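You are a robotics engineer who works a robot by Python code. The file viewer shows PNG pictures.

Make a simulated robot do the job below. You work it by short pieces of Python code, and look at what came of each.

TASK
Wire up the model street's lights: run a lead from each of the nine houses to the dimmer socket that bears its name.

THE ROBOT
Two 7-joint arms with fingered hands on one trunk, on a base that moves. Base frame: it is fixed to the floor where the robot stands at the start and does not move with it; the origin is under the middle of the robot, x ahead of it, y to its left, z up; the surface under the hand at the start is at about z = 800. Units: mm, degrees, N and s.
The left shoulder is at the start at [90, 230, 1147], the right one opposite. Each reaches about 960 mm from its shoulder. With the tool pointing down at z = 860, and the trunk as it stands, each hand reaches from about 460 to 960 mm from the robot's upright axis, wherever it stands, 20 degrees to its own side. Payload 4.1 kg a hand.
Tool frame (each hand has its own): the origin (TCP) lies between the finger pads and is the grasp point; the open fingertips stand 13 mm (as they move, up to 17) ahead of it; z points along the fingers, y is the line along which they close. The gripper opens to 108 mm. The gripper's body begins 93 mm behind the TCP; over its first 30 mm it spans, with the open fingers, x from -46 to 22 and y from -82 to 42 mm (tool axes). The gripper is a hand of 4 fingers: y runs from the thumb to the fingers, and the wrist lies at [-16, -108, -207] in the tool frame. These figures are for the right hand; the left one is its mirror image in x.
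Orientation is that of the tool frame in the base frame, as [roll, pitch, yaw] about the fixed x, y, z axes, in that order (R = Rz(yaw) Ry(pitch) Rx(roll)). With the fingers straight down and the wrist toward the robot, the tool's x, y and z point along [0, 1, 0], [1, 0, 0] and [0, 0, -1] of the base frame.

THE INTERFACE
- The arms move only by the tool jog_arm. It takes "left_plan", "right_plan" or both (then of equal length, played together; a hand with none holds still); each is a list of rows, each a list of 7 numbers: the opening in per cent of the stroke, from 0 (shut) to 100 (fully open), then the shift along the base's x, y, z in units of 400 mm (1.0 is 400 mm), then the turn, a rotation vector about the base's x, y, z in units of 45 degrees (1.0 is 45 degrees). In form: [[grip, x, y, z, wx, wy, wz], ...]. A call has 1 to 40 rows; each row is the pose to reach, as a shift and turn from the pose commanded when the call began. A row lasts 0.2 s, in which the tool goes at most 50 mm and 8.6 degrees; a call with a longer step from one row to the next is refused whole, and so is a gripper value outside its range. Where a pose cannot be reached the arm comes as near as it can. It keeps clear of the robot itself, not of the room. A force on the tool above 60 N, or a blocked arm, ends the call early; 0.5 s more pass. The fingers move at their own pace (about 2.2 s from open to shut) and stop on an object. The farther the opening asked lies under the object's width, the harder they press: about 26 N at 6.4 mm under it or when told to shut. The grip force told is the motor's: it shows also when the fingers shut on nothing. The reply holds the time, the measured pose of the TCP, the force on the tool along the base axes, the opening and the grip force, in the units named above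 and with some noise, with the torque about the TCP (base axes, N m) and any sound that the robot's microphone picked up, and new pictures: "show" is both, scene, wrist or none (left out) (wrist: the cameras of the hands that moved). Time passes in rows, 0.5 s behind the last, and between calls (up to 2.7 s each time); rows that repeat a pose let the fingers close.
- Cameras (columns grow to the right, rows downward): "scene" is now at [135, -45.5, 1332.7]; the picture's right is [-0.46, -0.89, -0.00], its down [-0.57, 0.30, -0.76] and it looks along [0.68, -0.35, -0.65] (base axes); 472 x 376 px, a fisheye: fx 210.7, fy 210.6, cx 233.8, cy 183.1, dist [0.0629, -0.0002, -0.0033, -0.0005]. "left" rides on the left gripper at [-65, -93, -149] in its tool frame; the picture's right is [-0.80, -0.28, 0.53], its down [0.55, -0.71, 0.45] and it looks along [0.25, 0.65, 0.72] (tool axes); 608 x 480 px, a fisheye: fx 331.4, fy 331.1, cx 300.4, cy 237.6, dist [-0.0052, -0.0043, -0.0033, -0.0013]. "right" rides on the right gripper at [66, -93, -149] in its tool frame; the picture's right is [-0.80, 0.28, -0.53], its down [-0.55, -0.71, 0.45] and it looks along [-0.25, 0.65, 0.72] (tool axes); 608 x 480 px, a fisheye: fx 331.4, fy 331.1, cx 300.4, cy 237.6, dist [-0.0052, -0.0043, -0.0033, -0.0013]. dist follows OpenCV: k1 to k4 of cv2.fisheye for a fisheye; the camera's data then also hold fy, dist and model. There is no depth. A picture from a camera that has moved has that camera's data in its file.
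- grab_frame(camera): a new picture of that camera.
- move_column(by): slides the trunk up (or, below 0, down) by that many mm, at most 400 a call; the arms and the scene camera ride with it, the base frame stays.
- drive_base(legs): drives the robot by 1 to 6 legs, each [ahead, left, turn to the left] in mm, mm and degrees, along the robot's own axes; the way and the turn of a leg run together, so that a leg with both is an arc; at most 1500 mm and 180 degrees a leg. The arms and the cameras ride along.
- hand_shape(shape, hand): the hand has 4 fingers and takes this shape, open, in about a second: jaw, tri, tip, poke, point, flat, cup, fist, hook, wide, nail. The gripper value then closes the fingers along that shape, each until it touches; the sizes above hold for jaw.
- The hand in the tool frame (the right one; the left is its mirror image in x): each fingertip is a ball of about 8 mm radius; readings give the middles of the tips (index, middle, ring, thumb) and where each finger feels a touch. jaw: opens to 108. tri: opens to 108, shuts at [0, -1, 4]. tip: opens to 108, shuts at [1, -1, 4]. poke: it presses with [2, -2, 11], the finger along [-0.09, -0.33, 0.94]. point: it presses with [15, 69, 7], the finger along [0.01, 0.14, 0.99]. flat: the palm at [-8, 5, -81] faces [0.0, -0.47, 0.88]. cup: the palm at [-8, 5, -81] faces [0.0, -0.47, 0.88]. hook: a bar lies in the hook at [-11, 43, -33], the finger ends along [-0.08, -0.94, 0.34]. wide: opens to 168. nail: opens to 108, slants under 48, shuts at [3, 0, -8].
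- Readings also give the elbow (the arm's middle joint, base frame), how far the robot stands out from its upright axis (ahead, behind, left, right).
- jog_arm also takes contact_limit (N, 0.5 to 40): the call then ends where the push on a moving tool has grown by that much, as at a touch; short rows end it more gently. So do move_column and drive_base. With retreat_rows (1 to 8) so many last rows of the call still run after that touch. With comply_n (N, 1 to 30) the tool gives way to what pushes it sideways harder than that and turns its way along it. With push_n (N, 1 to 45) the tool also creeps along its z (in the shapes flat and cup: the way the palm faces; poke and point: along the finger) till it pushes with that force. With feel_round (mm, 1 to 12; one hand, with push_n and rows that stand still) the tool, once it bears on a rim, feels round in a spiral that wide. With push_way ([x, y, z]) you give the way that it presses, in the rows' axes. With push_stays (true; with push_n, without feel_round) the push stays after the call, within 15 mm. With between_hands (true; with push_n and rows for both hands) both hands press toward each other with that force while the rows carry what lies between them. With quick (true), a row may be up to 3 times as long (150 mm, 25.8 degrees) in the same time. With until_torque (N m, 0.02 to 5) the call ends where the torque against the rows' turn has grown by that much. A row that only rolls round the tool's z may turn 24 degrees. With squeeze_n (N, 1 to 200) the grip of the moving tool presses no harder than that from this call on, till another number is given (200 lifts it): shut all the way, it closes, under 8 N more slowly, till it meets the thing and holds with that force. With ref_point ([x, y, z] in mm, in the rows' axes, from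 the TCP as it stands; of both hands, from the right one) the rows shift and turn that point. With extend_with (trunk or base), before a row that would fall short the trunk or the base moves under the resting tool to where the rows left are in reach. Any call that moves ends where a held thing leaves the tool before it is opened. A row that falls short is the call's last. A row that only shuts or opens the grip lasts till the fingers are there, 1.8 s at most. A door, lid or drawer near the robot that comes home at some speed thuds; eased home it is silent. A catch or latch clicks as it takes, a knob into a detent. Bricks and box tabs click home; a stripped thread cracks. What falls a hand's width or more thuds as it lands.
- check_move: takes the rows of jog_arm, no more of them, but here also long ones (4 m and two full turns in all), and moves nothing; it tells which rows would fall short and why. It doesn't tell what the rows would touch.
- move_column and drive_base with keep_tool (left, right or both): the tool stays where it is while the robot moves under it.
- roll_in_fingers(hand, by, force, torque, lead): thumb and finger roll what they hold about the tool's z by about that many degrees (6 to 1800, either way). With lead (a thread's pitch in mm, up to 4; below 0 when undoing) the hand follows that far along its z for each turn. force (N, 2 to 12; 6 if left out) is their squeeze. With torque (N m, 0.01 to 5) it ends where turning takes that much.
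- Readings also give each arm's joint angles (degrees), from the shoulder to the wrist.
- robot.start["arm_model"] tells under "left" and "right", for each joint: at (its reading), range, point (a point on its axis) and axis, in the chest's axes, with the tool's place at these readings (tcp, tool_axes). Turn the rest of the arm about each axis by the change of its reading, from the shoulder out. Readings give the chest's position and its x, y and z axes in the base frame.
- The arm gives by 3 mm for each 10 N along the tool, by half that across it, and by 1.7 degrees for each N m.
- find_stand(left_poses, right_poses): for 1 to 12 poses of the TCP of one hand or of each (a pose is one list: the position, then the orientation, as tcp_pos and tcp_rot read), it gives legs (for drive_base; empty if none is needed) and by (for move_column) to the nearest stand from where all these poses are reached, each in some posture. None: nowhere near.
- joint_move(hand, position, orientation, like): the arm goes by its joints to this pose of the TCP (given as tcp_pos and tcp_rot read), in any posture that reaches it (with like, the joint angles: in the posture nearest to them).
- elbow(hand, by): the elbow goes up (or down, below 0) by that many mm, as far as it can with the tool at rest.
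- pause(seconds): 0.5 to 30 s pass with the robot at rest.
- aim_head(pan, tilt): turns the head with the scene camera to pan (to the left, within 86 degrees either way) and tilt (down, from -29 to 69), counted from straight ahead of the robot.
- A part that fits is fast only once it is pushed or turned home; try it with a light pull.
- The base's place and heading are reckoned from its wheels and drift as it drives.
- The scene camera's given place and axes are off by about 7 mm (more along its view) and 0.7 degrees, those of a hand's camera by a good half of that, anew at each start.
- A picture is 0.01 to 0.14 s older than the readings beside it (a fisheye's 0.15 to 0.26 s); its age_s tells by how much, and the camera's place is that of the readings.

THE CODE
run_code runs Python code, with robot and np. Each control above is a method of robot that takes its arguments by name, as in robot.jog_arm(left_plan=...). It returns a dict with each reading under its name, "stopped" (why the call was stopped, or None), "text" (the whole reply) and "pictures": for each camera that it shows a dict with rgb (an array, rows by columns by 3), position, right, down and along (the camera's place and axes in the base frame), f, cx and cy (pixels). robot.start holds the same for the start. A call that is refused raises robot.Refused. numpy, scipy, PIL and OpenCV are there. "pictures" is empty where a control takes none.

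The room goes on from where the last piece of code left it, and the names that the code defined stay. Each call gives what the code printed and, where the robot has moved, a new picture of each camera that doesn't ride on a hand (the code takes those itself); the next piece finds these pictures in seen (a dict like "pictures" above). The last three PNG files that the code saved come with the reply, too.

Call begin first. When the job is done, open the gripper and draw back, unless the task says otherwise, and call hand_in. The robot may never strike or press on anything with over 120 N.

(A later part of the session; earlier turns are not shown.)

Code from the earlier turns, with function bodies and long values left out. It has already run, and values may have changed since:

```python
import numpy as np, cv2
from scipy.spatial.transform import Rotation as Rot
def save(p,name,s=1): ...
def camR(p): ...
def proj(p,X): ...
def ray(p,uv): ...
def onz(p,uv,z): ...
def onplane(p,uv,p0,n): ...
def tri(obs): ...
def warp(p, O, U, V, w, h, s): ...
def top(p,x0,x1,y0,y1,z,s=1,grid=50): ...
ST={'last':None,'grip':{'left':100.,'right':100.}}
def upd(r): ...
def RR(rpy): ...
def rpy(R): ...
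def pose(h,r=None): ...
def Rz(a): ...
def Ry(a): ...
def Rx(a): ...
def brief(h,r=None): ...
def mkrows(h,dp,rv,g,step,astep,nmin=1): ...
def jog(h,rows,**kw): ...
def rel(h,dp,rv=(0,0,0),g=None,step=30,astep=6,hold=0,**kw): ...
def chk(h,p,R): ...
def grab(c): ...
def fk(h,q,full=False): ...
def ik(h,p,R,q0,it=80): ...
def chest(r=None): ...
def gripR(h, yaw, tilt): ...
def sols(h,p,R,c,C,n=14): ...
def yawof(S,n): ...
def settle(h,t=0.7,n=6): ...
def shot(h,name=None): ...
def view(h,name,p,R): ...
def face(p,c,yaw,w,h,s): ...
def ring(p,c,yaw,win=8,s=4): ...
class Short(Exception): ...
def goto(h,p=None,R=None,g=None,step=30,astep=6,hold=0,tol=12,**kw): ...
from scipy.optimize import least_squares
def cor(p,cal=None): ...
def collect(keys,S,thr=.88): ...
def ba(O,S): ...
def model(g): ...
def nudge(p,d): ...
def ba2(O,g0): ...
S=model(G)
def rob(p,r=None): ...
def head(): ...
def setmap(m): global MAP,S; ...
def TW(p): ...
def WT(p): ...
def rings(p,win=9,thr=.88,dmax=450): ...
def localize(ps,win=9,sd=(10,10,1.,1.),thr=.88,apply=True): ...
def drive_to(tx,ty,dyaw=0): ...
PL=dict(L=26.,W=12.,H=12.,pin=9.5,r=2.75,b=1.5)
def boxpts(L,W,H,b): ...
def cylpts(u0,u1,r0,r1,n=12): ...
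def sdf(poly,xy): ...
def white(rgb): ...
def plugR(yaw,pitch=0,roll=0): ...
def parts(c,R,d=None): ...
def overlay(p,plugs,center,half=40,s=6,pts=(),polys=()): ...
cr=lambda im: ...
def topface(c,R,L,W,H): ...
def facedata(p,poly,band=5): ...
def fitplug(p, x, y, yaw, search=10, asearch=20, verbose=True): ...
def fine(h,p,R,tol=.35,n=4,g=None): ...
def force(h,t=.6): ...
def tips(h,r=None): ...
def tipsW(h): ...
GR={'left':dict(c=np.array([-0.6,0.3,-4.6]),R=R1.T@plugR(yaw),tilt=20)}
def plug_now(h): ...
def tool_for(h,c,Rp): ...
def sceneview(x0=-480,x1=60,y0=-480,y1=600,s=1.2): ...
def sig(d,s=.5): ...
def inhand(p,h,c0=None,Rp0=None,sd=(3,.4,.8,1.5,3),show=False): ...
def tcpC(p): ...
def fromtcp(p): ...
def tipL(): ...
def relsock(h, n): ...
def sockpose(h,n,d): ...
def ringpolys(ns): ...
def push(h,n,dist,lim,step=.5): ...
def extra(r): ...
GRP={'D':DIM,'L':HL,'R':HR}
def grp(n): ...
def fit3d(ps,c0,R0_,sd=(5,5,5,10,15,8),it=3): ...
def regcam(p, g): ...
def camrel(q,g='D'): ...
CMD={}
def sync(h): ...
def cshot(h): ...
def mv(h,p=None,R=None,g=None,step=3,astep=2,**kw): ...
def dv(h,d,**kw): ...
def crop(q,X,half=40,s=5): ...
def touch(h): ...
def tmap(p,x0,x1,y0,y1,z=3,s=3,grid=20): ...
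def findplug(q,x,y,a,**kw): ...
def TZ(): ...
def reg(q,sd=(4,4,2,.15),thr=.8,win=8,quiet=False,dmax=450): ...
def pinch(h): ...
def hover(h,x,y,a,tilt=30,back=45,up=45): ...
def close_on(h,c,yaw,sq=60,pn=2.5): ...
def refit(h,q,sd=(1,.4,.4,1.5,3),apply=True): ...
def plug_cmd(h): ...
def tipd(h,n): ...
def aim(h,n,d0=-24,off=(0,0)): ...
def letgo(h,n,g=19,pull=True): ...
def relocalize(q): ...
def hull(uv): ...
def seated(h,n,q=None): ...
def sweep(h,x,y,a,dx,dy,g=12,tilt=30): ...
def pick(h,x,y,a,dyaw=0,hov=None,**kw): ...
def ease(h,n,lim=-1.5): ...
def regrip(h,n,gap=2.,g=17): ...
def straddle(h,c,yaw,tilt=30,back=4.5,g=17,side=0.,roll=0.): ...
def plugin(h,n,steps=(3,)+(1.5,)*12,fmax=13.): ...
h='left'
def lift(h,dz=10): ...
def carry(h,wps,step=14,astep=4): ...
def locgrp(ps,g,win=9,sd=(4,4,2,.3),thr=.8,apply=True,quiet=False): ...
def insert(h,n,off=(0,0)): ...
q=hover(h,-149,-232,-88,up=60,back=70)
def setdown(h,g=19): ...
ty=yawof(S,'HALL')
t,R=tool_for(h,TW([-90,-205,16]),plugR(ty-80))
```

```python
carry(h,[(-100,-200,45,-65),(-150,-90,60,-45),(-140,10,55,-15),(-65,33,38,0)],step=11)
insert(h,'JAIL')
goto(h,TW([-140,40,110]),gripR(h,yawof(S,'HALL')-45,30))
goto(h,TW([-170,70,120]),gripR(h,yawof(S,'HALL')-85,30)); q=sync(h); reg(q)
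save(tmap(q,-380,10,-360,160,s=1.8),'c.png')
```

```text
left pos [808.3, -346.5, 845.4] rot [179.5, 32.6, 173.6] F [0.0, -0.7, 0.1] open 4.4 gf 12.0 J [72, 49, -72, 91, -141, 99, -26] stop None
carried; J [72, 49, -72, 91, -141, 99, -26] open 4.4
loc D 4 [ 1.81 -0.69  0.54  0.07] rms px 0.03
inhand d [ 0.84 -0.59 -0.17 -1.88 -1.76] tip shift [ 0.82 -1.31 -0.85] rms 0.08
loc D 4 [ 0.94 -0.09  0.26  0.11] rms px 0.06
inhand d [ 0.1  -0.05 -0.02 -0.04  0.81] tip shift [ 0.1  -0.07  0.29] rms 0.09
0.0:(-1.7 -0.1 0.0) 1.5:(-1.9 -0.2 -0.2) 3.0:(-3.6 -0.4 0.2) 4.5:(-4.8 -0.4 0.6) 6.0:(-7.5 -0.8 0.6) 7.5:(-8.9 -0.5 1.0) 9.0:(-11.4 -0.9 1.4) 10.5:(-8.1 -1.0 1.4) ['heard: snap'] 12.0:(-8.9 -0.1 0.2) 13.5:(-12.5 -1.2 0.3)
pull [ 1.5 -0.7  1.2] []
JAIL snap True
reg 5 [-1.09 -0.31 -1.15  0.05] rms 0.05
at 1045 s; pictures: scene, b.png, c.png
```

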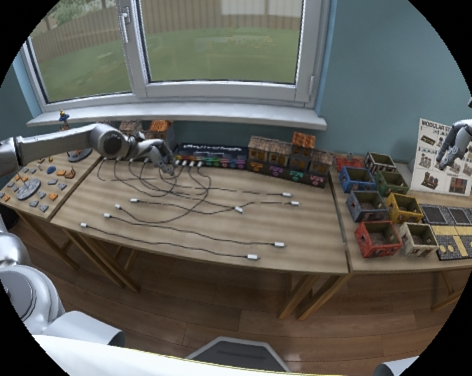

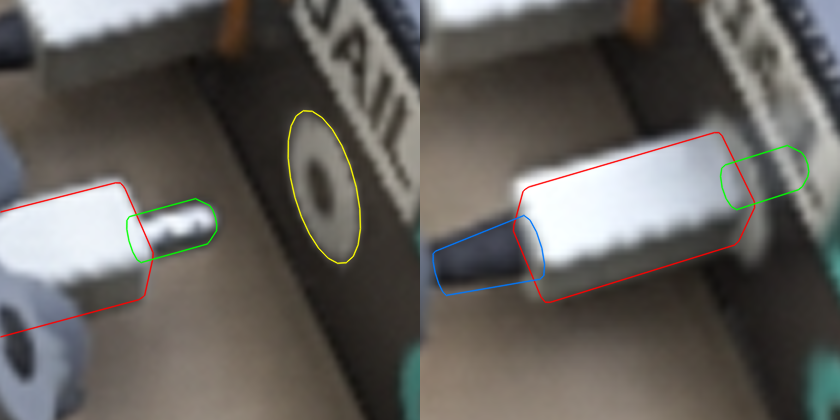

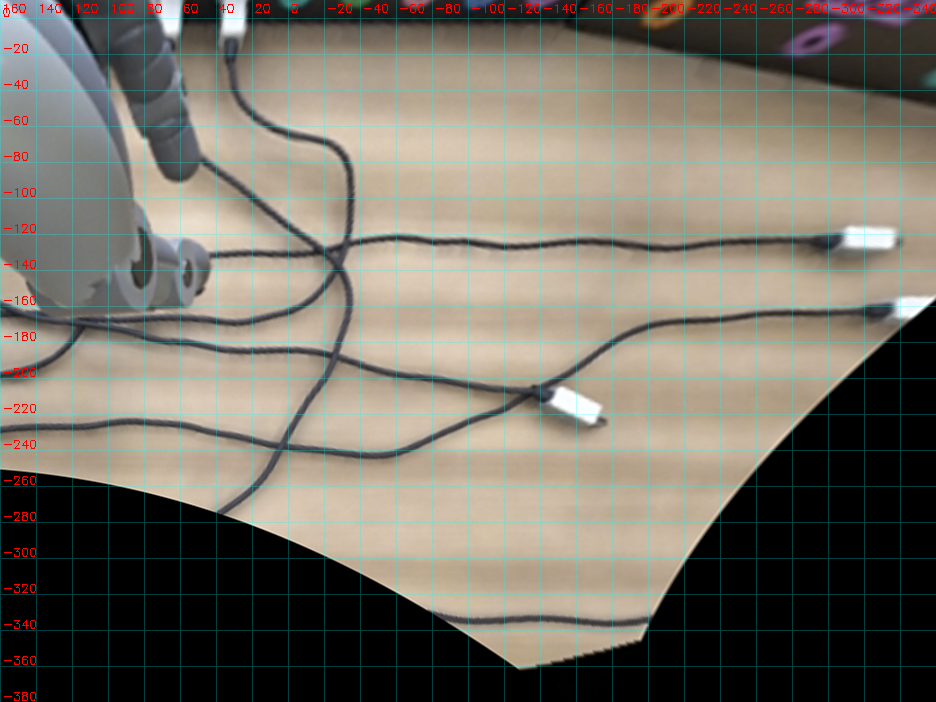

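```python
ty=yawof(S,'HALL'); c_,C_=chest()
def reach(h,x,y,z,a,dz=0,q0=None):
    c_,C_=chest(); Rg=gripR(h,yawof(S,'HALL')+a,30)
    q,e,m,pts=ik(h,C_.T@(TW([x,y,z])-c_-[0,0,dz]),C_.T@Rg,ST['last'][h+'_joint angles'] if q0 is None else q0); return q.round().astype(int).tolist(),round(e,1),round(m),int((C_@pts[3]+c_)[2]+dz)
q0=[82,49,-76,116,-131,60,-70]
for dz in [0,80]:
    for x,y in [(-335,-287),(-335,-240),(-380,-205),(-380,-160)]: print(dz,x,y,reach(h,x,y,13,-90,dz,q0),reach(h,x,y,55,-90,dz,q0))
    for y in [0,-66,-132]: print(dz,'ins',y,reach(h,-65,y,38,0,dz,[72,49,-72,91,-141,99,-26]),reach(h,-15,y,25,0,dz,[72,49,-72,91,-141,99,-26]))
print(WT(rob([0,0,0])),c_)
```

```text
0 -335 -287 ([75, 37, -83, 126, -151, 72, -54], np.float64(0.0), 13, 1078) ([82, 38, -83, 128, -145, 72, -51], np.float64(0.0), 16, 1127)
0 -335 -240 ([61, 45, -71, 131, -151, 73, -68], np.float64(0.0), 13, 1022) ([70, 46, -73, 133, -145, 73, -63], np.float64(0.0), 11, 1078)
0 -380 -205 ([48, 48, -61, 140, -153, 79, -75], np.float64(0.0), 4, 968) ([60, 50, -65, 142, -147, 80, -67], np.float64(0.0), 2, 1035)
0 -380 -160 ([31, 51, -44, 141, -149, 76, -91], np.float64(0.0), 3, 923) ([43, 55, -48, 144, -143, 78, -82], np.float64(0.3), 0, 984)
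0 ins 0 ([95, 39, -109, 79, -115, 82, -13], np.float64(0.0), 33, 1200) ([92, 35, -107, 66, -115, 79, -21], np.float64(0.0), 36, 1172)
0 ins -66 ([97, 31, -110, 74, -110, 84, -11], np.float64(0.0), 31, 1198) ([94, 27, -108, 60, -112, 81, -20], np.float64(0.0), 34, 1167)
0 ins -132 ([99, 22, -110, 67, -106, 85, -11], np.float64(0.0), 30, 1190) ([94, 18, -107, 52, -109, 83, -21], np.float64(0.0), 32, 1156)
80 -335 -287 ([61, 35, -81, 121, -162, 70, -61], np.float64(0.0), 2, 1065) ([68, 36, -83, 124, -156, 72, -57], np.float64(0.0), 8, 1114)
80 -335 -240 ([42, 40, -64, 124, -161, 69, -81], np.float64(0.0), 3, 995) ([53, 43, -68, 128, -156, 71, -73], np.float64(0.0), 8, 1051)
80 -380 -205 ([23, 40, -49, 133, -163, 72, -96], np.float64(0.0), 1, 932) ([36, 45, -56, 137, -158, 76, -85], np.float64(0.0), 6, 989)
80 -380 -160 ([12, 42, -36, 133, -157, 67, -109], np.float64(0.0), 7, 918) ([21, 47, -40, 138, -153, 72, -100], np.float64(0.0), 6, 957)
80 ins 0 ([88, 34, -109, 74, -119, 79, -10], np.float64(0.0), 36, 1222) ([85, 30, -108, 59, -119, 74, -19], np.float64(0.0), 39, 1195)
80 ins -66 ([89, 26, -110, 68, -115, 81, -9], np.float64(0.0), 34, 1217) ([86, 22, -108, 53, -116, 77, -19], np.float64(0.0), 38, 1186)
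80 ins -132 ([91, 18, -110, 61, -112, 82, -10], np.float64(0.0), 33, 1207) ([87, 13, -107, 44, -114, 79, -20], np.float64(0.0), 36, 1172)
[-797.88858772 -218.06259769 -799.60766636] [  73.7 -555.2 1121.9]
at 1045 s; pictures: none, as the robot has not moved
```

```python
drive_to(-838,-250); q=sync(h); localize([q],win=10,sd=(30,30,3,1.5)); ty=yawof(S,'HALL')
goto(h,TW([-260,-120,110]),gripR(h,ty-88,30))
pick(h,-335,-287,-88)
carry(h,[(-335,-287,50,-85),(-290,-130,65,-55),(-200,-20,60,-20),(-70,0,42,0)],step=11)
insert(h,'HALL')
goto(h,TW([-140,20,110]),gripR(h,yawof(S,'HALL')-45,30))
goto(h,TW([-190,50,120]),gripR(h,yawof(S,'HALL')-85,30)); q=sync(h); reg(q)
save(tmap(q,-400,10,-360,160,s=1.8),'c.png')
```

```text
drive [[-39.6, -32.6, 0.0]] [25.2, -585.0, -4.3] None
loc ['HALL', 'FORGE', 'GATE', 'BANK', 'DOCK'] [17.48 18.1   0.65  2.16] rms px 0.02
reg 2 [-0.58  1.72 -0.26  0.03] rms 0.04
plug at [-331.4 -287.8] yaw -90.5 ncc 0.90
down: pinch height 9.5 F [-0.  -0.3  2.4] [None, None, None, [7.0, -19.1, 12.1]]
closed: open 10.2 gf 11.0 [[-3.7, 5.6, 3.4], None, None, [-0.8, -6.5, 4.0]] m [-1.2 -0.7 -1.1  0.1] tcp h 13.5
inhand d [  1.36   0.12  -0.02 -12.32  -0.09] tip shift [ 0.85 -4.57 -0.05] rms 0.08
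GR [-2.54  0.11 11.13]
lifted: open 10.5 gf 11.7  
along 5.7 below -5.1
inhand d [-1.2   1.56 -0.01 -2.4  -2.02] tip shift [-1.24  0.64 -0.78] rms 0.11
carried; J [75, 45, -73, 80, -139, 98, -27] open 10.3
loc D 4 [ 2.54 -0.23  0.33 -0.  ] rms px 0.02
inhand d [ 0.83 -0.18 -0.1   1.07  0.67] tip shift [0.83 0.23 0.15] rms 0.10
loc D 4 [ 0.88 -0.03  0.01  0.1 ] rms px 0.06
inhand d [ 0.04 -0.06 -0.04  0.05  0.32] tip shift [ 0.04 -0.05  0.09] rms 0.10
0.0:(-0.1 0.2 -0.0) 1.5:(-1.7 0.6 -0.5) 3.0:(-1.6 0.8 -0.1) 4.5:(-3.1 0.8 0.5) 6.0:(-4.0 0.5 0.2) 7.5:(-6.9 0.7 1.5) 9.0:(-9.5 -0.3 1.2) 10.5:(-12.7 -0.1 2.0)
regrip F [-0.1  0.3 -0.3] 7.7 [[-0.8, 5.7, 3.7], None, None, [-1.1, -6.0, 3.7]]
8.0:(-2.1 0.3 -0.2) 9.5:(-6.4 0.8 -0.2) 11.0:(-9.8 0.4 0.0) 12.5:(-7.4 1.1 -0.2) 14.0:(-8.5 2.1 -0.4) ['heard: snap'] 15.5:(-10.0 2.0 -0.0) 17.0:(-16.0 2.3 -0.1)
pull [ 1.1  1.6 -0.2] []
HALL snap True
reg 4 [-1.91  0.67 -0.14  0.07] rms 0.03
at 1137 s; pictures: scene, a.png, b.png, c.png
```

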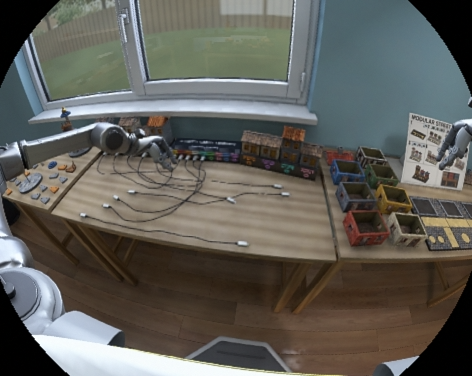

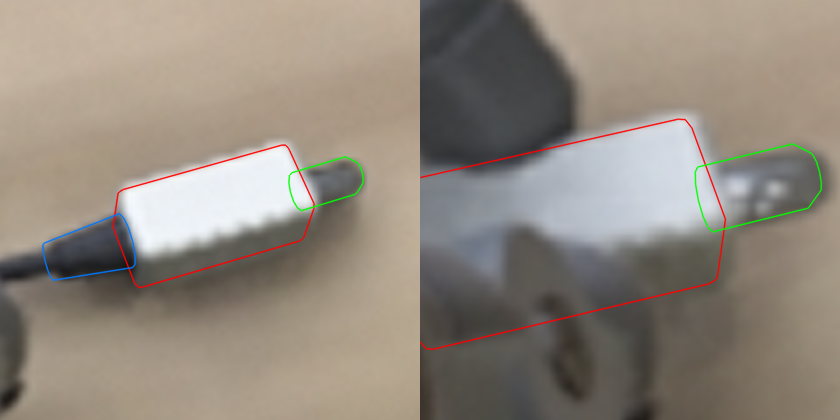

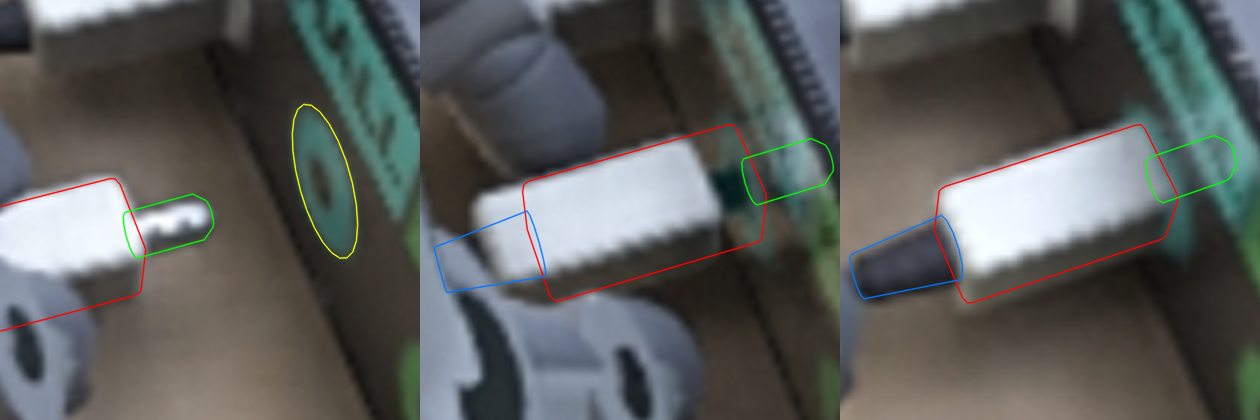

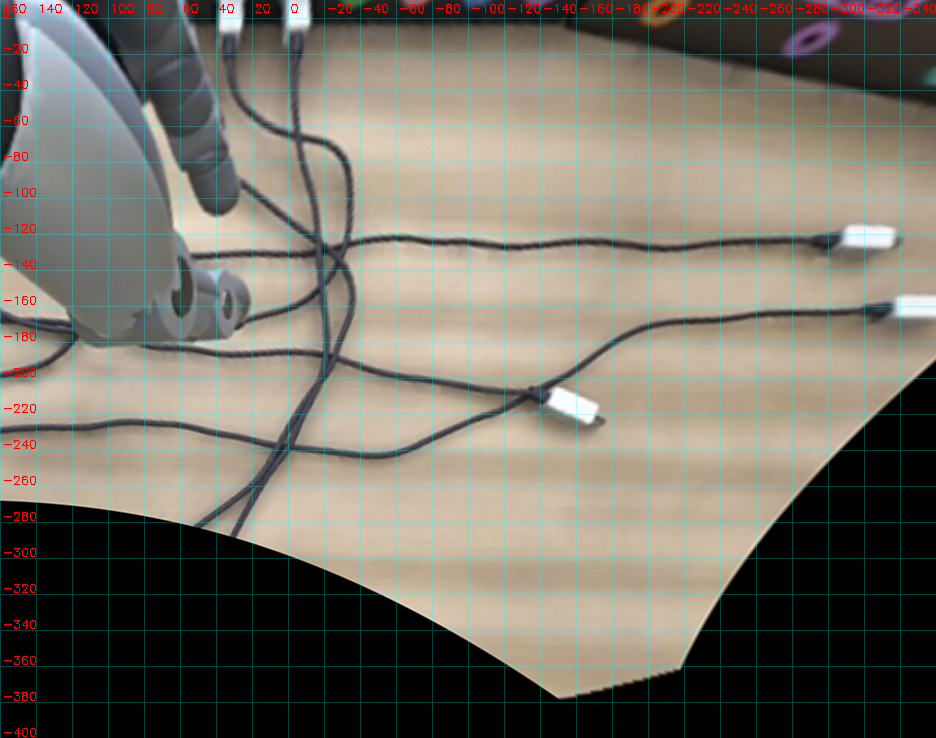

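```python
def sweep(h,x,y,a,dx,dy,g=12,tilt=30):
    ty=yawof(S,'HALL'); Rg=gripR(h,ty+a,tilt); t=TW([x,y,10])-Rg@pinch(h)
    goto(h,t+[0,0,30],Rg,g=g,step=20); q=sync(h); reg(q); t=TW([x,y,10])-Rg@pinch(h)
    mv(h,t+[0,0,4],Rg,step=3,contact_limit=4)
    for z in [2.5,1.5,.5,-.5,-1.5,-2.5,-3.5]:
        r=mv(h,t+[0,0,z],Rg,step=.8); f=force(h,.5)
        if f[2]>1.2 or r['stopped']: break
    print('sweep h %.1f'%((CMD[h][0]+CMD[h][1]@pinch(h))[2]-TZ()),f.round(1),touch(h))
    dv(h,[0,0,.3+f[2]*.3],step=1)
    r=dv(h,Rz(ty)@[dx,dy,0],step=3,contact_limit=7); print(r['stopped'],force(h).round(1))
    dv(h,Rz(ty)@[-dx*.12,-dy*.12,0],step=3); dv(h,[0,0,40],step=6)
sweep(h,-177,-180,-58,34,30)
q=hover(h,-215,-155,-105,up=55,back=65); c,yaw,sc=findplug(q,-215,-155,-115)
save(tmap(q,-290,-90,-360,-80,s=3),'a.png')
```

```text
reg 8 [-0.79 -0.43 -0.34 -0.33] rms 0.12
sweep h 9.5 [ 0.  -0.2  1.5] [None, None, None, [6.4, -16.7, 11.8]]
None [-0.6  0.1 -0.1]
reg 4 [-0.03  0.7   0.58  0.2 ] rms 0.13
plug at [-211.2 -148.2] yaw -119.2 ncc 0.89
at 1159 s; pictures: scene, a.png
```

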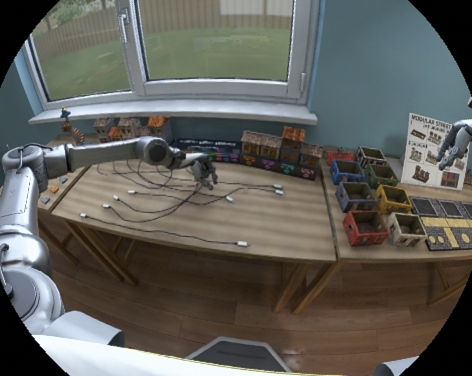

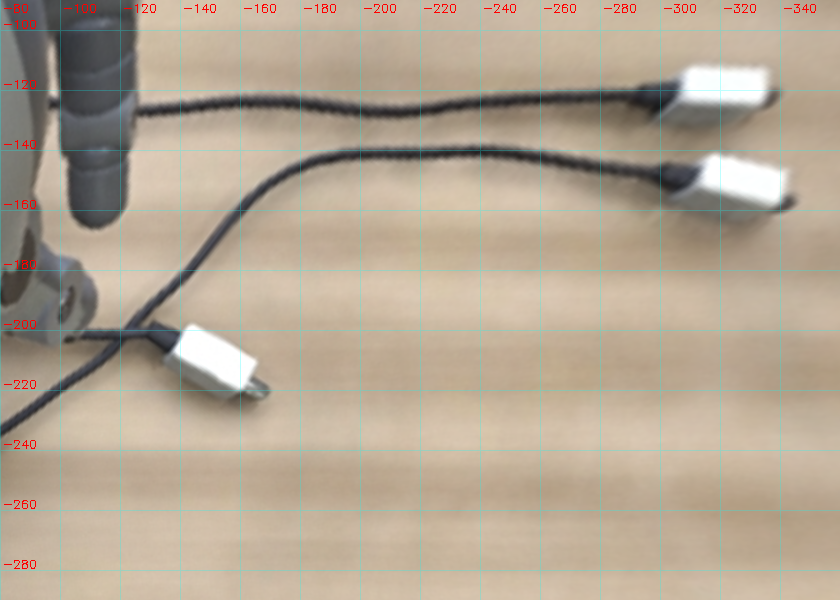

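```python
pick(h,-211,-148,-119); brief(h)
carry(h,[(-211,-148,45,-110),(-170,-90,55,-55),(-120,-45,55,-15),(-70,-33,42,0)],step=10)
insert(h,'FORGE')
goto(h,TW([-140,-10,110]),gripR(h,yawof(S,'HALL')-45,30))
goto(h,TW([-190,20,120]),gripR(h,yawof(S,'HALL')-85,30)); q=sync(h); reg(q)
save(tmap(q,-400,10,-380,120,s=1.8),'c.png')
```

```text
reg 3 [ 0.13 -1.14  0.32  0.06] rms 0.02
plug at [-211.1 -147.4] yaw -119.5 ncc 0.91
down: pinch height 6.5 F [0.4 0.6 2.3] [None, None, None, [7.3, -20.3, 12.5]]
closed: open 8.8 gf 11.7 [[-1.4, 5.6, 4.6], None, None, [0.2, -7.9, 3.7]] m [ 0.5  1.7 -1.1  0.1] tcp h 13.2
inhand d [ 1.55 -1.37 -0.02 -8.14 -0.06] tip shift [ 1.33 -4.48 -0.04] rms 0.08
GR [-4.55 -1.43 11.97]
lifted: open 8.4 gf 11.9  
along 8.2 below -4.8
inhand d [-1.53  0.62 -0.01 -3.93 -1.31] tip shift [-1.59 -0.88 -0.52] rms 0.09
left pos [661.6, -510.7, 822.2] rot [-179.7, 30.0, 57.8] F [-0.4, 0.3, 0.1] open 8.4 gf 11.9 J [44, 51, -43, 87, -90, 52, -172] stop None
carried; J [68, 39, -59, 79, -150, 107, -32] open 9.2
loc D 4 [ 2.12 -2.69  1.03 -0.06] rms px 0.03
inhand d [ 0.45 -0.06 -0.08  3.03  0.6 ] tip shift [0.42 1.1  0.15] rms 0.09
loc D 4 [ 0.05 -0.53  0.13  0.01] rms px 0.04
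inhand d [-0.05 -0.03 -0.04  0.12 -0.39] tip shift [-0.05  0.01 -0.18] rms 0.10
0.0:(0.2 -0.1 -0.2) 1.5:(-2.2 0.7 -0.3) 3.0:(-2.8 1.4 0.5) 4.5:(-3.8 0.8 0.9) 6.0:(-5.7 0.7 1.1) 7.5:(-8.2 0.4 1.1) 9.0:(-10.3 -0.3 1.1) 10.5:(-8.0 1.1 1.2) ['heard: snap'] 12.0:(-8.3 0.2 0.1) 13.5:(-12.5 0.3 0.5)
pull [2.4 0.6 0.3] []
FORGE snap True
reg 4 [-2.06  2.88  0.51 -0.24] rms 0.16
at 1226 s; pictures: scene, a.png, b.png, c.png
```

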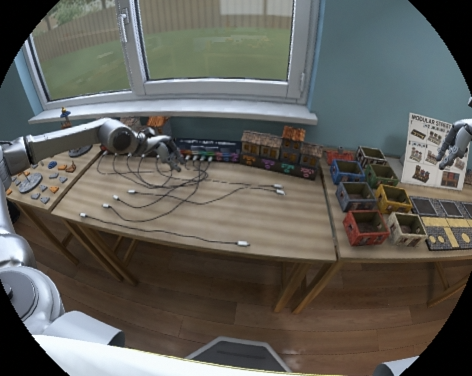

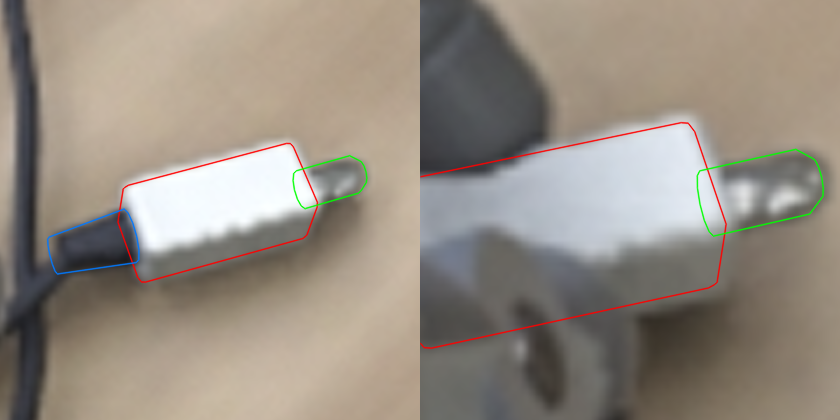

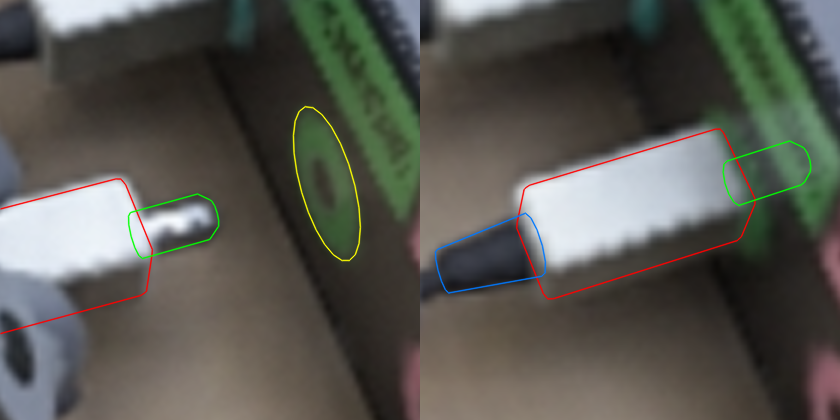

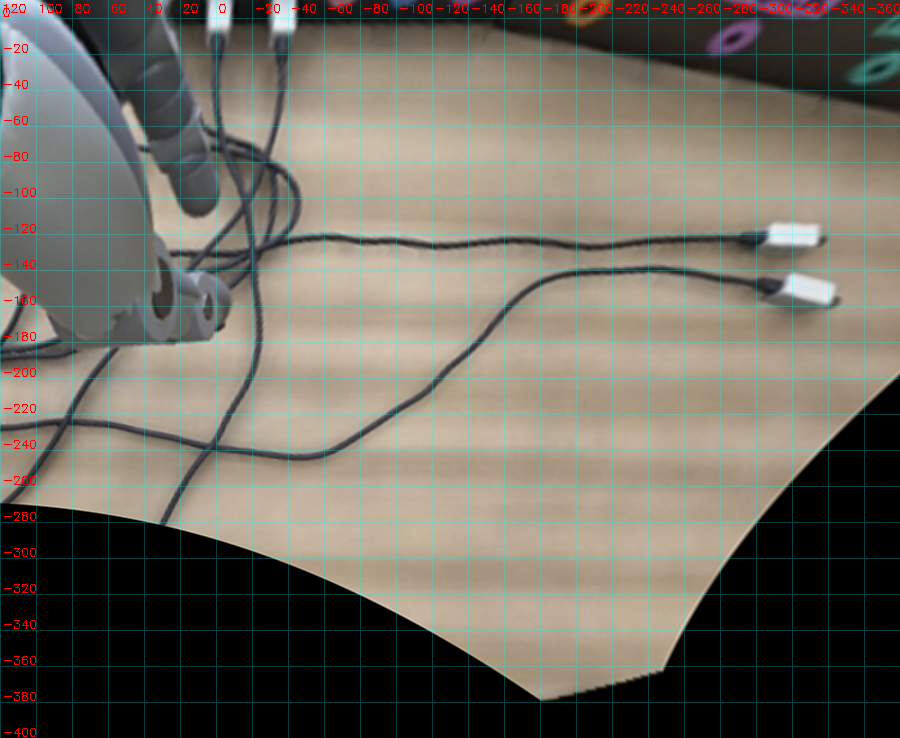

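```python
goto(h,TW([-170,-200,90]),gripR(h,yawof(S,'HALL')-95,30))
pick(h,-153,-322,-102,g=15,side=-.5,back=3.5); brief(h)
carry(h,[(-160,-320,45,-95),(-230,-200,60,-60),(-190,-90,60,-20),(-70,-66,42,0)],step=10)
insert(h,'GATE')
goto(h,TW([-140,-40,110]),gripR(h,yawof(S,'HALL')-45,30))
goto(h,TW([-190,0,120]),gripR(h,yawof(S,'HALL')-85,30)); q=sync(h); reg(q)
save(tmap(q,-400,10,-380,120,s=1.8),'c.png')
```

```text
reg 2 [-0.92 -2.08 -0.32  0.15] rms 0.05
plug at [-153.5 -320.2] yaw -104.5 ncc 0.91
down: pinch height 10.5 F [-2.  -0.8  5. ] [None, None, None, [7.3, -18.9, 13.4]]
closed: open 4.8 gf 26.4 [[-1.0, 5.2, 4.3], None, None, [-0.5, -5.9, 3.5]] m [ 0.8  1.1 -0.3  0.1] tcp h 13.8
inhand d [ 0.01 -0.08 -0.04 -4.82 -0.12] tip shift [-0.07 -1.93 -0.08] rms 0.09
GR [-0.44 -0.1  10.23]
lifted: open 6.5 gf 11.8  
along 3.6 below -5.3
inhand d [-0.28  0.89  0.01 -0.92 -0.87] tip shift [-0.28  0.54 -0.33] rms 0.09
left pos [707.0, -689.3, 821.2] rot [179.8, 29.9, 71.8] F [-1.0, 0.0, 0.0] open 6.5 gf 11.8 J [75, 39, -80, 79, -106, 32, -122] stop None
carried; J [79, 38, -77, 76, -136, 100, -25] open 4.7
no rings D
inhand d [ 0.53 -0.02 -0.05  0.14 -1.83] tip shift [ 0.52  0.04 -0.75] rms 0.08
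no rings D
inhand d [-0.07 -0.07 -0.05 -0.04 -0.83] tip shift [-0.08 -0.08 -0.37] rms 0.09
0.0:(-0.1 0.1 0.0) 1.5:(0.0 0.2 -0.1) 3.0:(0.2 -0.3 -0.2) 4.5:(-0.3 1.1 0.1) 6.0:(-1.9 0.2 0.7) 7.5:(-3.9 0.5 1.1) 9.0:(-4.1 1.1 0.8) 10.5:(-6.6 0.3 1.3) 12.0:(-7.2 0.1 1.2) 13.5:(-9.5 -0.3 1.4)
regrip F [0.  0.5 0.2] 6.7 [[-0.5, 6.9, 3.8], None, None, [-1.7, -5.1, 3.1]]
8.0:(-5.3 0.1 0.0) 9.5:(-8.2 0.2 -0.0) 11.0:(-7.9 -0.9 0.1) 12.5:(-9.1 0.4 0.0) ['heard: snap'] 14.0:(-10.0 -0.2 -0.2) 15.5:(-12.9 1.0 0.0)
pull [1.9 1.  0.1] []
GATE snap True
reg 3 [-2.11  0.72  0.31 -0.23] rms 0.15
at 1313 s; pictures: scene, a.png, b.png, c.png
```

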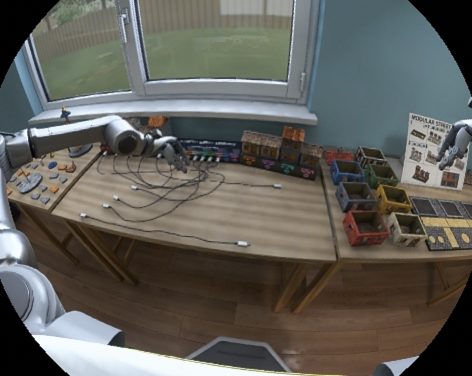

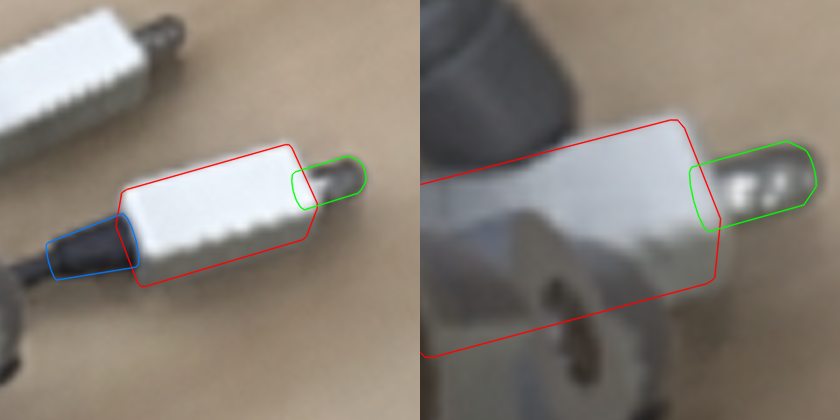

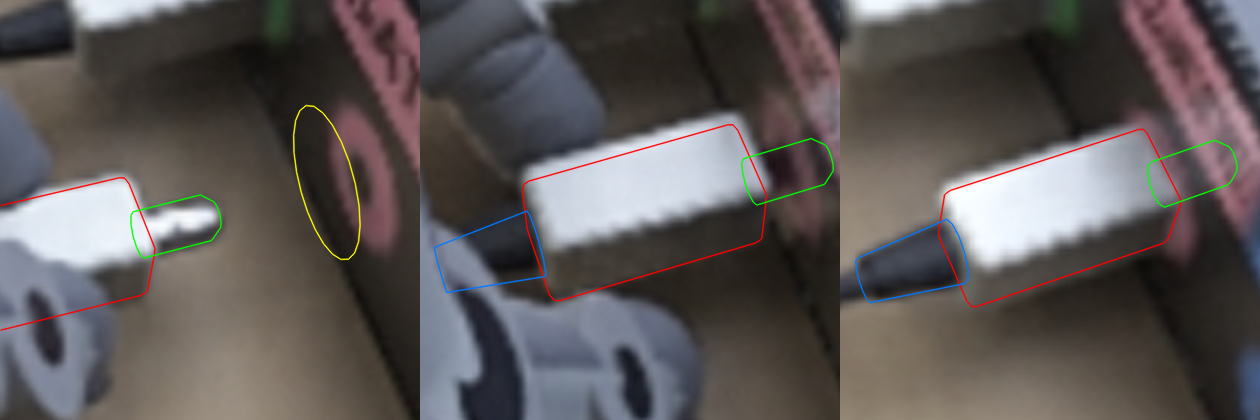

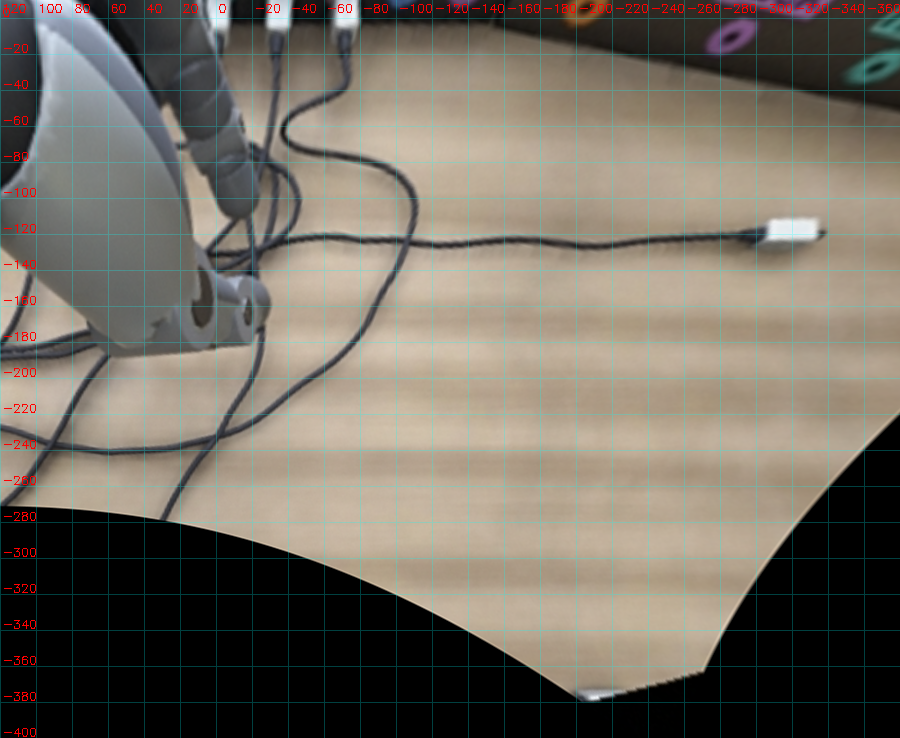

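```python
def aim(h,n,d0=-24,off=(0,0)):
    q=sync(h); locgrp([q],grp(n),sd=(5,5,2,.15),thr=.8,win=12)
    t,R=sockpose(h,n,[d0,0,1]); goto(h,t,R,step=8,astep=3); q=sync(h)
    if locgrp([q],grp(n),sd=(3,3,2,.15),thr=.75,win=9) is None: save(crop(q,S[n],80,4),'b.png'); raise Short('no rings')
    im1=refit(h,q)
    t,R=sockpose(h,n,[-14,off[0],off[1]]); mv(h,t,R,step=2,astep=1); q=cshot(h)
    m=locgrp([q],grp(n),sd=(.7,.7,.7,.05),thr=.7,win=4); refit(h,q,sd=(.5,.2,.2,.7,1.5))
    im2=overlay(q,[plug_cmd(h)],S[n]-Rz(yawof(S,n))[:,0]*14,42,5,polys=ringpolys([n]))
    t,R=sockpose(h,n,[-3,off[0],off[1]]); mv(h,t,R,step=2,astep=1,contact_limit=3)
    return im2
goto(h,TW([-130,-50,80]),gripR(h,yawof(S,'HALL')-85,30)); q=sync(h)
locgrp([q],'D',apply=False,sd=(5,5,.5,.1)); locgrp([q],'R',apply=False,sd=(5,5,.5,.1))
pick(h,-123,-314,-88); brief(h)
carry(h,[(-125,-312,45,-85),(-175,-220,60,-55),(-160,-125,60,-20),(-70,-99,42,0)],step=10)
insert(h,'BANK')
```

```text
loc D 2 [ 0.79 -0.79 -0.15  0.02] rms px 0.06
loc R 3 [-0.24 -0.55  0.21  0.11] rms px 0.06
reg 3 [-0.7  -0.24 -0.55  0.1 ] rms 0.03
plug at [-121.9 -311.9] yaw -89.6 ncc 0.89
down: pinch height 10.5 F [-0.2 -0.7  2.2] [None, None, None, [7.0, -20.8, 12.0]]
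closed: open 10.5 gf 11.5 [[-1.6, 6.0, 4.1], None, None, [-1.2, -5.6, 2.4]] m [ 0.4 -0.1  1.   0. ] tcp h 13.5
inhand d [ 0.12 -0.26 -0.04 -4.17 -0.15] tip shift [ 0.06 -1.86 -0.1 ] rms 0.10
GR [-1.85 -0.24 10.77]
lifted: open 10.5 gf 11.6  
along 5.1 below -5.1
inhand d [-0.06  1.14  0.   -0.98 -1.64] tip shift [-0.07  0.76 -0.63] rms 0.12
left pos [737.6, -681.0, 822.0] rot [-179.8, 30.1, 86.9] F [0.5, 0.3, 0.2] open 10.5 gf 11.6 J [78, 37, -82, 80, -124, 38, -93] stop None
carried; J [81, 34, -79, 74, -135, 100, -22] open 10.3
loc D 2 [ 3.22 -1.05 -0.78  0.02] rms px 0.02
loc D 2 [-0.71 -0.81  0.17  0.01] rms px 0.00
inhand d [ 3.53  0.77  0.32  3.58 19.42] tip shift [2.23 2.06 7.64] rms 0.10
no rings D
inhand d [-0.21 -0.02 -0.02 -0.03  0.12] tip shift [-0.21 -0.03  0.03] rms 0.12
0.0:(-3.7 -1.1 -0.1) 1.5:(-7.6 -0.7 1.0)
BANK snap False
Traceback (most recent call last):
  File "code71", line 16, in <module>
    insert(h,'BANK')
    ~~~~~~^^^^^^^^^^
  File "code62", line 20, in insert
    if not snap: raise Short('no snap')
                 ^^^^^^^^^^^^^^^^^^^^^^
Short: no snap
at 1357 s; pictures: scene, a.png, b.png
```

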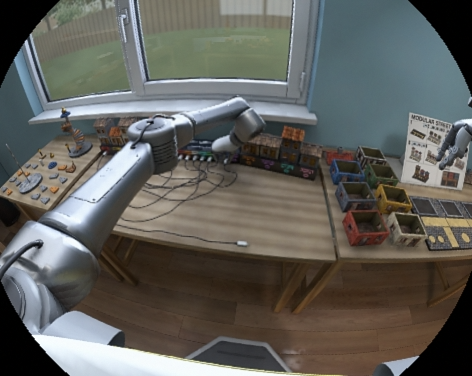

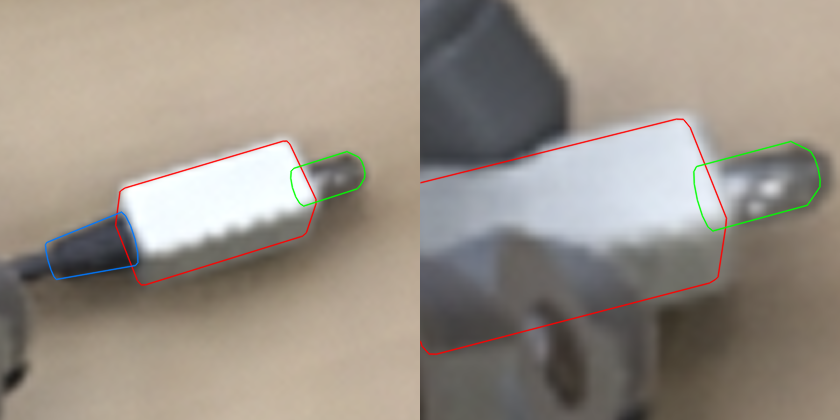

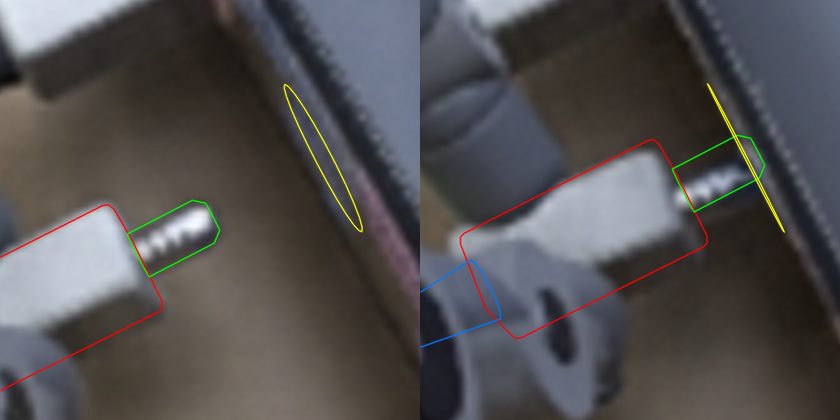

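```python
n='BANK'; Rs=Rz(yawof(S,n))
dv(h,Rs@[-20,0,0],step=2); print(force(h).round(1),ST['last']['left_opening'],touch(h))
goto(h,TW([-85,-110,45]),gripR(h,yawof(S,'HALL'),30),step=8,astep=3); q=sync(h); reg(q)
im=refit(h,q,sd=(1.5,.6,.6,6,6)); print(GR[h]['c'],np.degrees(Rot.from_matrix(q['tcp'][1]@GR[h]['R']).as_euler('ZYX')))
save(q,'a.png',1.6); save(im,'b.png')
r=upd(robot.aim_head(pan=10,tilt=42)); p=r['pictures']['scene']; save(crop(p,TW([-120,-80,10]),60,7),'c.png')
```

```text
[-0.2 -0.2 -0.3] 9.4 [[-1.2, 6.3, 4.1], None, None, [-0.7, -6.1, 3.1]]
reg 3 [-0.41  2.35 -0.94 -0.68] rms 0.21
inhand d [-0.48  0.29 -0.    0.32 -5.14] tip shift [-0.57  0.41 -1.97] rms 0.11
[-4.43376485  0.11113713 11.93907884] [ -0.83701582 -12.41552278   0.04168572]
at 1365 s; pictures: scene, a.png, b.png, c.png
```

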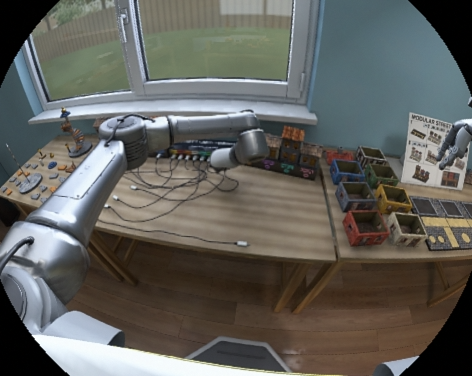

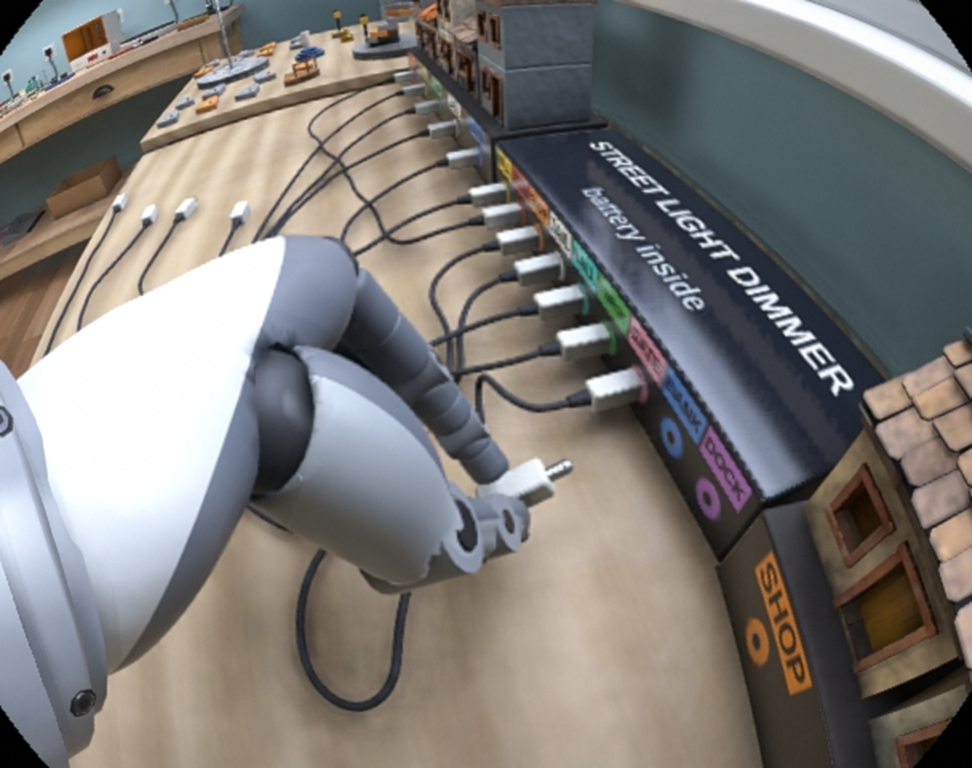

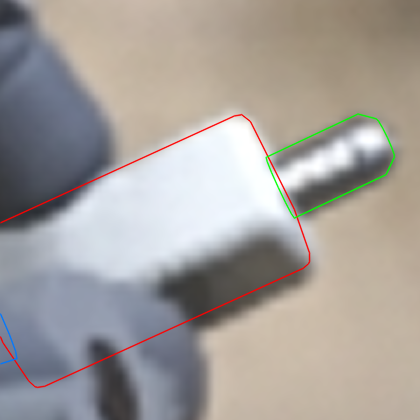

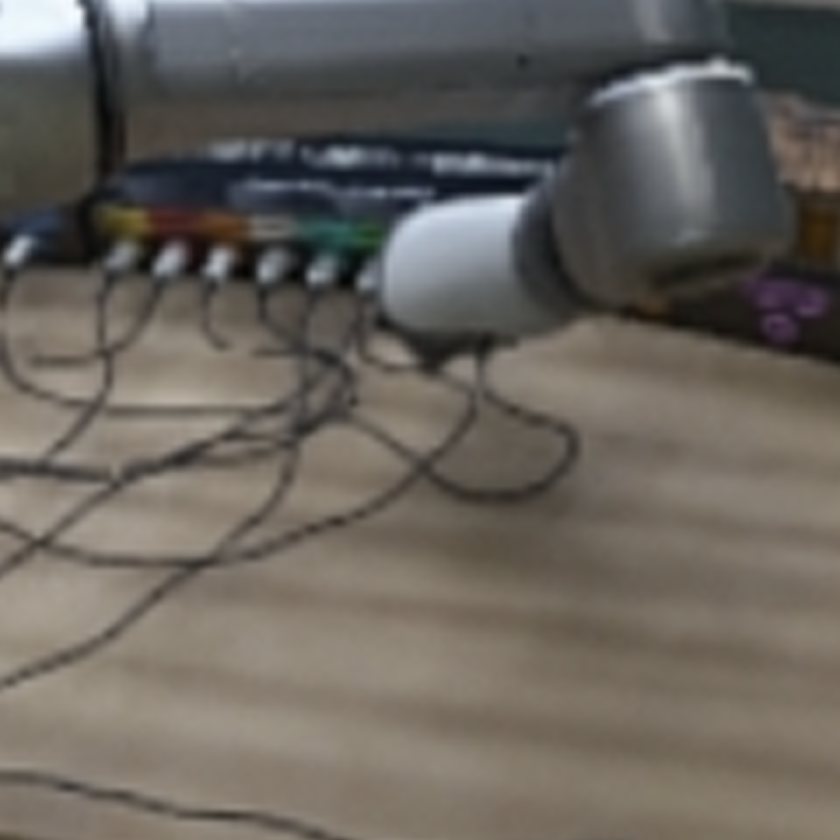

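```python
ty=yawof(S,'HALL'); Rg=gripR(h,ty,30); t=TW([-68,-138,10.5])-Rg@pinch(h)
mv(h,t+[0,0,20],Rg,step=6); mv(h,t+[0,0,4],Rg,step=2,contact_limit=4)
for z in [2.5,1.5,.5,-.5,-1.5]:
    r=mv(h,t+[0,0,z],Rg,step=.8); f=force(h,.5)
    if f[2]>2: break
print(z,f,touch(h))
r=jog(h,[[19,0,0,0,0,0,0]]*2); dv(h,[0,0,25],step=5)
pick(h,-63,-138,0,hov=dict(back=30,up=40)); brief(h)
```

```text
-0.5 [0.41 0.08 2.3 ] [[-0.7, 5.2, 4.5], None, None, [-1.5, -7.1, 2.3]]
reg 3 [ 1.11 -1.15  1.07 -0.02] rms 0.20
plug at [ -63.9 -139.1] yaw 21.1 ncc 0.82
down: pinch height 9.5 F [0.3 0.5 2.4] [None, None, None, [7.3, -18.9, 12.4]]
closed: open 7.0 gf 26.1 [[-0.9, 5.1, 4.0], None, None, [-0.5, -7.8, 4.3]] m [-1.5 -0.7 -0.7 -0.1] tcp h 12.3
inhand d [-0.02 -2.18 -0.07 -1.97 -0.17] tip shift [-0.04 -2.93 -0.13] rms 0.16
GR [-2.37 -2.16  9.67]
lifted: open 8.2 gf 11.5  
along 5.1 below -3.9
inhand d [-0.14 -0.43 -0.17  0.63 -1.59] tip shift [-0.14 -0.19 -0.78] rms 0.15
left pos [800.3, -523.2, 822.1] rot [179.9, 29.8, -163.3] F [0.8, 0.1, -0.6] open 8.2 gf 11.5 J [84, 16, -82, 44, -127, 104, -16] stop None
at 1392 s; pictures: scene, a.png
```

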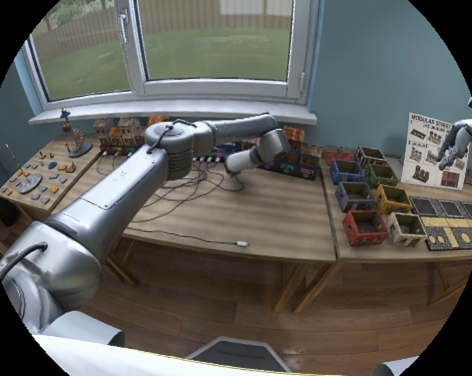

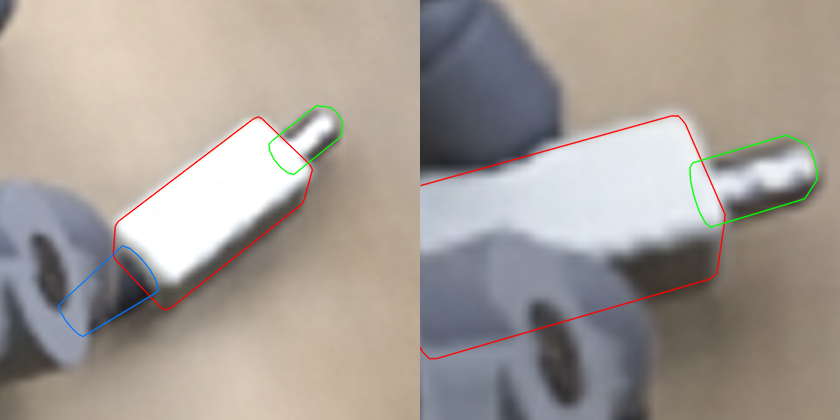

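```python
carry(h,[(-66,-135,28,10),(-58,-99,28,0)],step=6,astep=2)
q=sync(h); im=refit(h,q,sd=(1,.5,.4,4,2),apply=False); save(im,'a.png'); brief(h)
```

```text
carried; J [84, 33, -86, 70, -130, 93, -22] open 8.8
inhand d [ 0.34  0.   -0.01  0.38 -0.07] tip shift [ 0.34  0.15 -0.04] rms 0.11
left pos [806.9, -475.5, 836.2] rot [-179.9, 31.5, 175.5] F [0.0, -0.5, -0.1] open 8.8 gf 12.1 J [84, 33, -86, 70, -130, 93, -22] stop None
at 1397 s; pictures: scene, a.png
```

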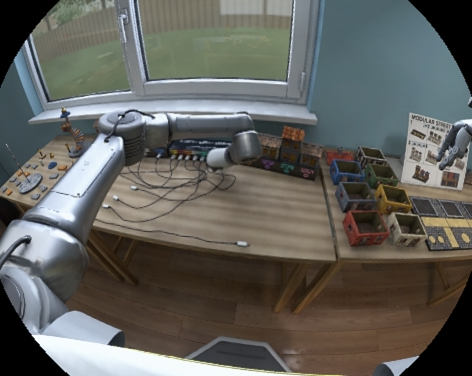

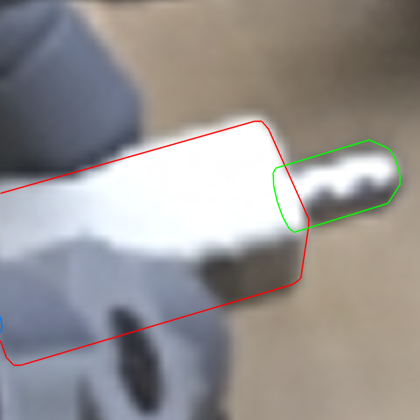

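```python
_aim=aim
def aim(h,n,d0=-24,off=(0,0)):
    q=sync(h); c_,R_,im=inhand(q,h,sd=(1,.5,.4,3,3))
    sw=np.degrees(np.arccos(np.clip(R_[:,0]@GR[h]['R'][:,0],-1,1)))
    if sw>8: save(im,'b.png'); raise Short('plug swung %.0f deg'%sw)
    return _aim(h,n,d0,off)
insert(h,'BANK')
goto(h,TW([-140,-60,110]),gripR(h,yawof(S,'HALL')-45,30))
goto(h,TW([-220,0,120]),gripR(h,yawof(S,'HALL')-85,30)); q=sync(h); reg(q)
save(tmap(q,-420,10,-380,120,s=1.8),'c.png')
```

```text
inhand d [ 0.24  0.01 -0.02  0.37 -0.01] tip shift [ 0.24  0.15 -0.02] rms 0.11
loc D 2 [-0.36  1.3  -0.2   0.48] rms px 0.12
loc D 2 [ 1.08 -0.65 -0.87  0.16] rms px 0.06
inhand d [ 0.21  0.04 -0.03  1.02 -0.16] tip shift [ 0.21  0.43 -0.1 ] rms 0.11
loc D 2 [-0.27  0.07 -0.07  0.01] rms px 0.04
inhand d [ 0.21 -0.08 -0.03 -0.31 -0.35] tip shift [ 0.21 -0.2  -0.16] rms 0.11
0.0:(0.3 -0.1 -0.3) 1.5:(-1.3 1.3 -0.3) 3.0:(-0.0 -0.6 0.1) 4.5:(-1.1 0.9 0.2) 6.0:(-2.3 0.2 0.7) 7.5:(-4.0 -1.0 1.0) 9.0:(-6.3 0.2 1.7) 10.5:(-8.5 0.2 1.6) 12.0:(-11.1 -0.0 1.8) 13.5:(-15.0 -0.2 1.9)
regrip F [-0.7  1.2 -0.2] 8.0 [[-0.8, 5.6, 4.1], None, None, [0.7, -5.3, 2.3]]
8.0:(-2.5 0.6 0.2) 9.5:(-5.6 1.3 -0.1) 11.0:(-8.9 1.1 0.4) 12.5:(-9.2 0.6 0.6) 14.0:(-7.8 1.1 -0.0) 15.5:(-9.2 2.1 -0.3) ['heard: snap'] 17.0:(-13.3 2.1 0.2)
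pull [2.  1.8 0. ] []
BANK snap True
reg 2 [-3.16  2.9   1.43 -0.13] rms 0.15
at 1459 s; pictures: scene, b.png, c.png
```

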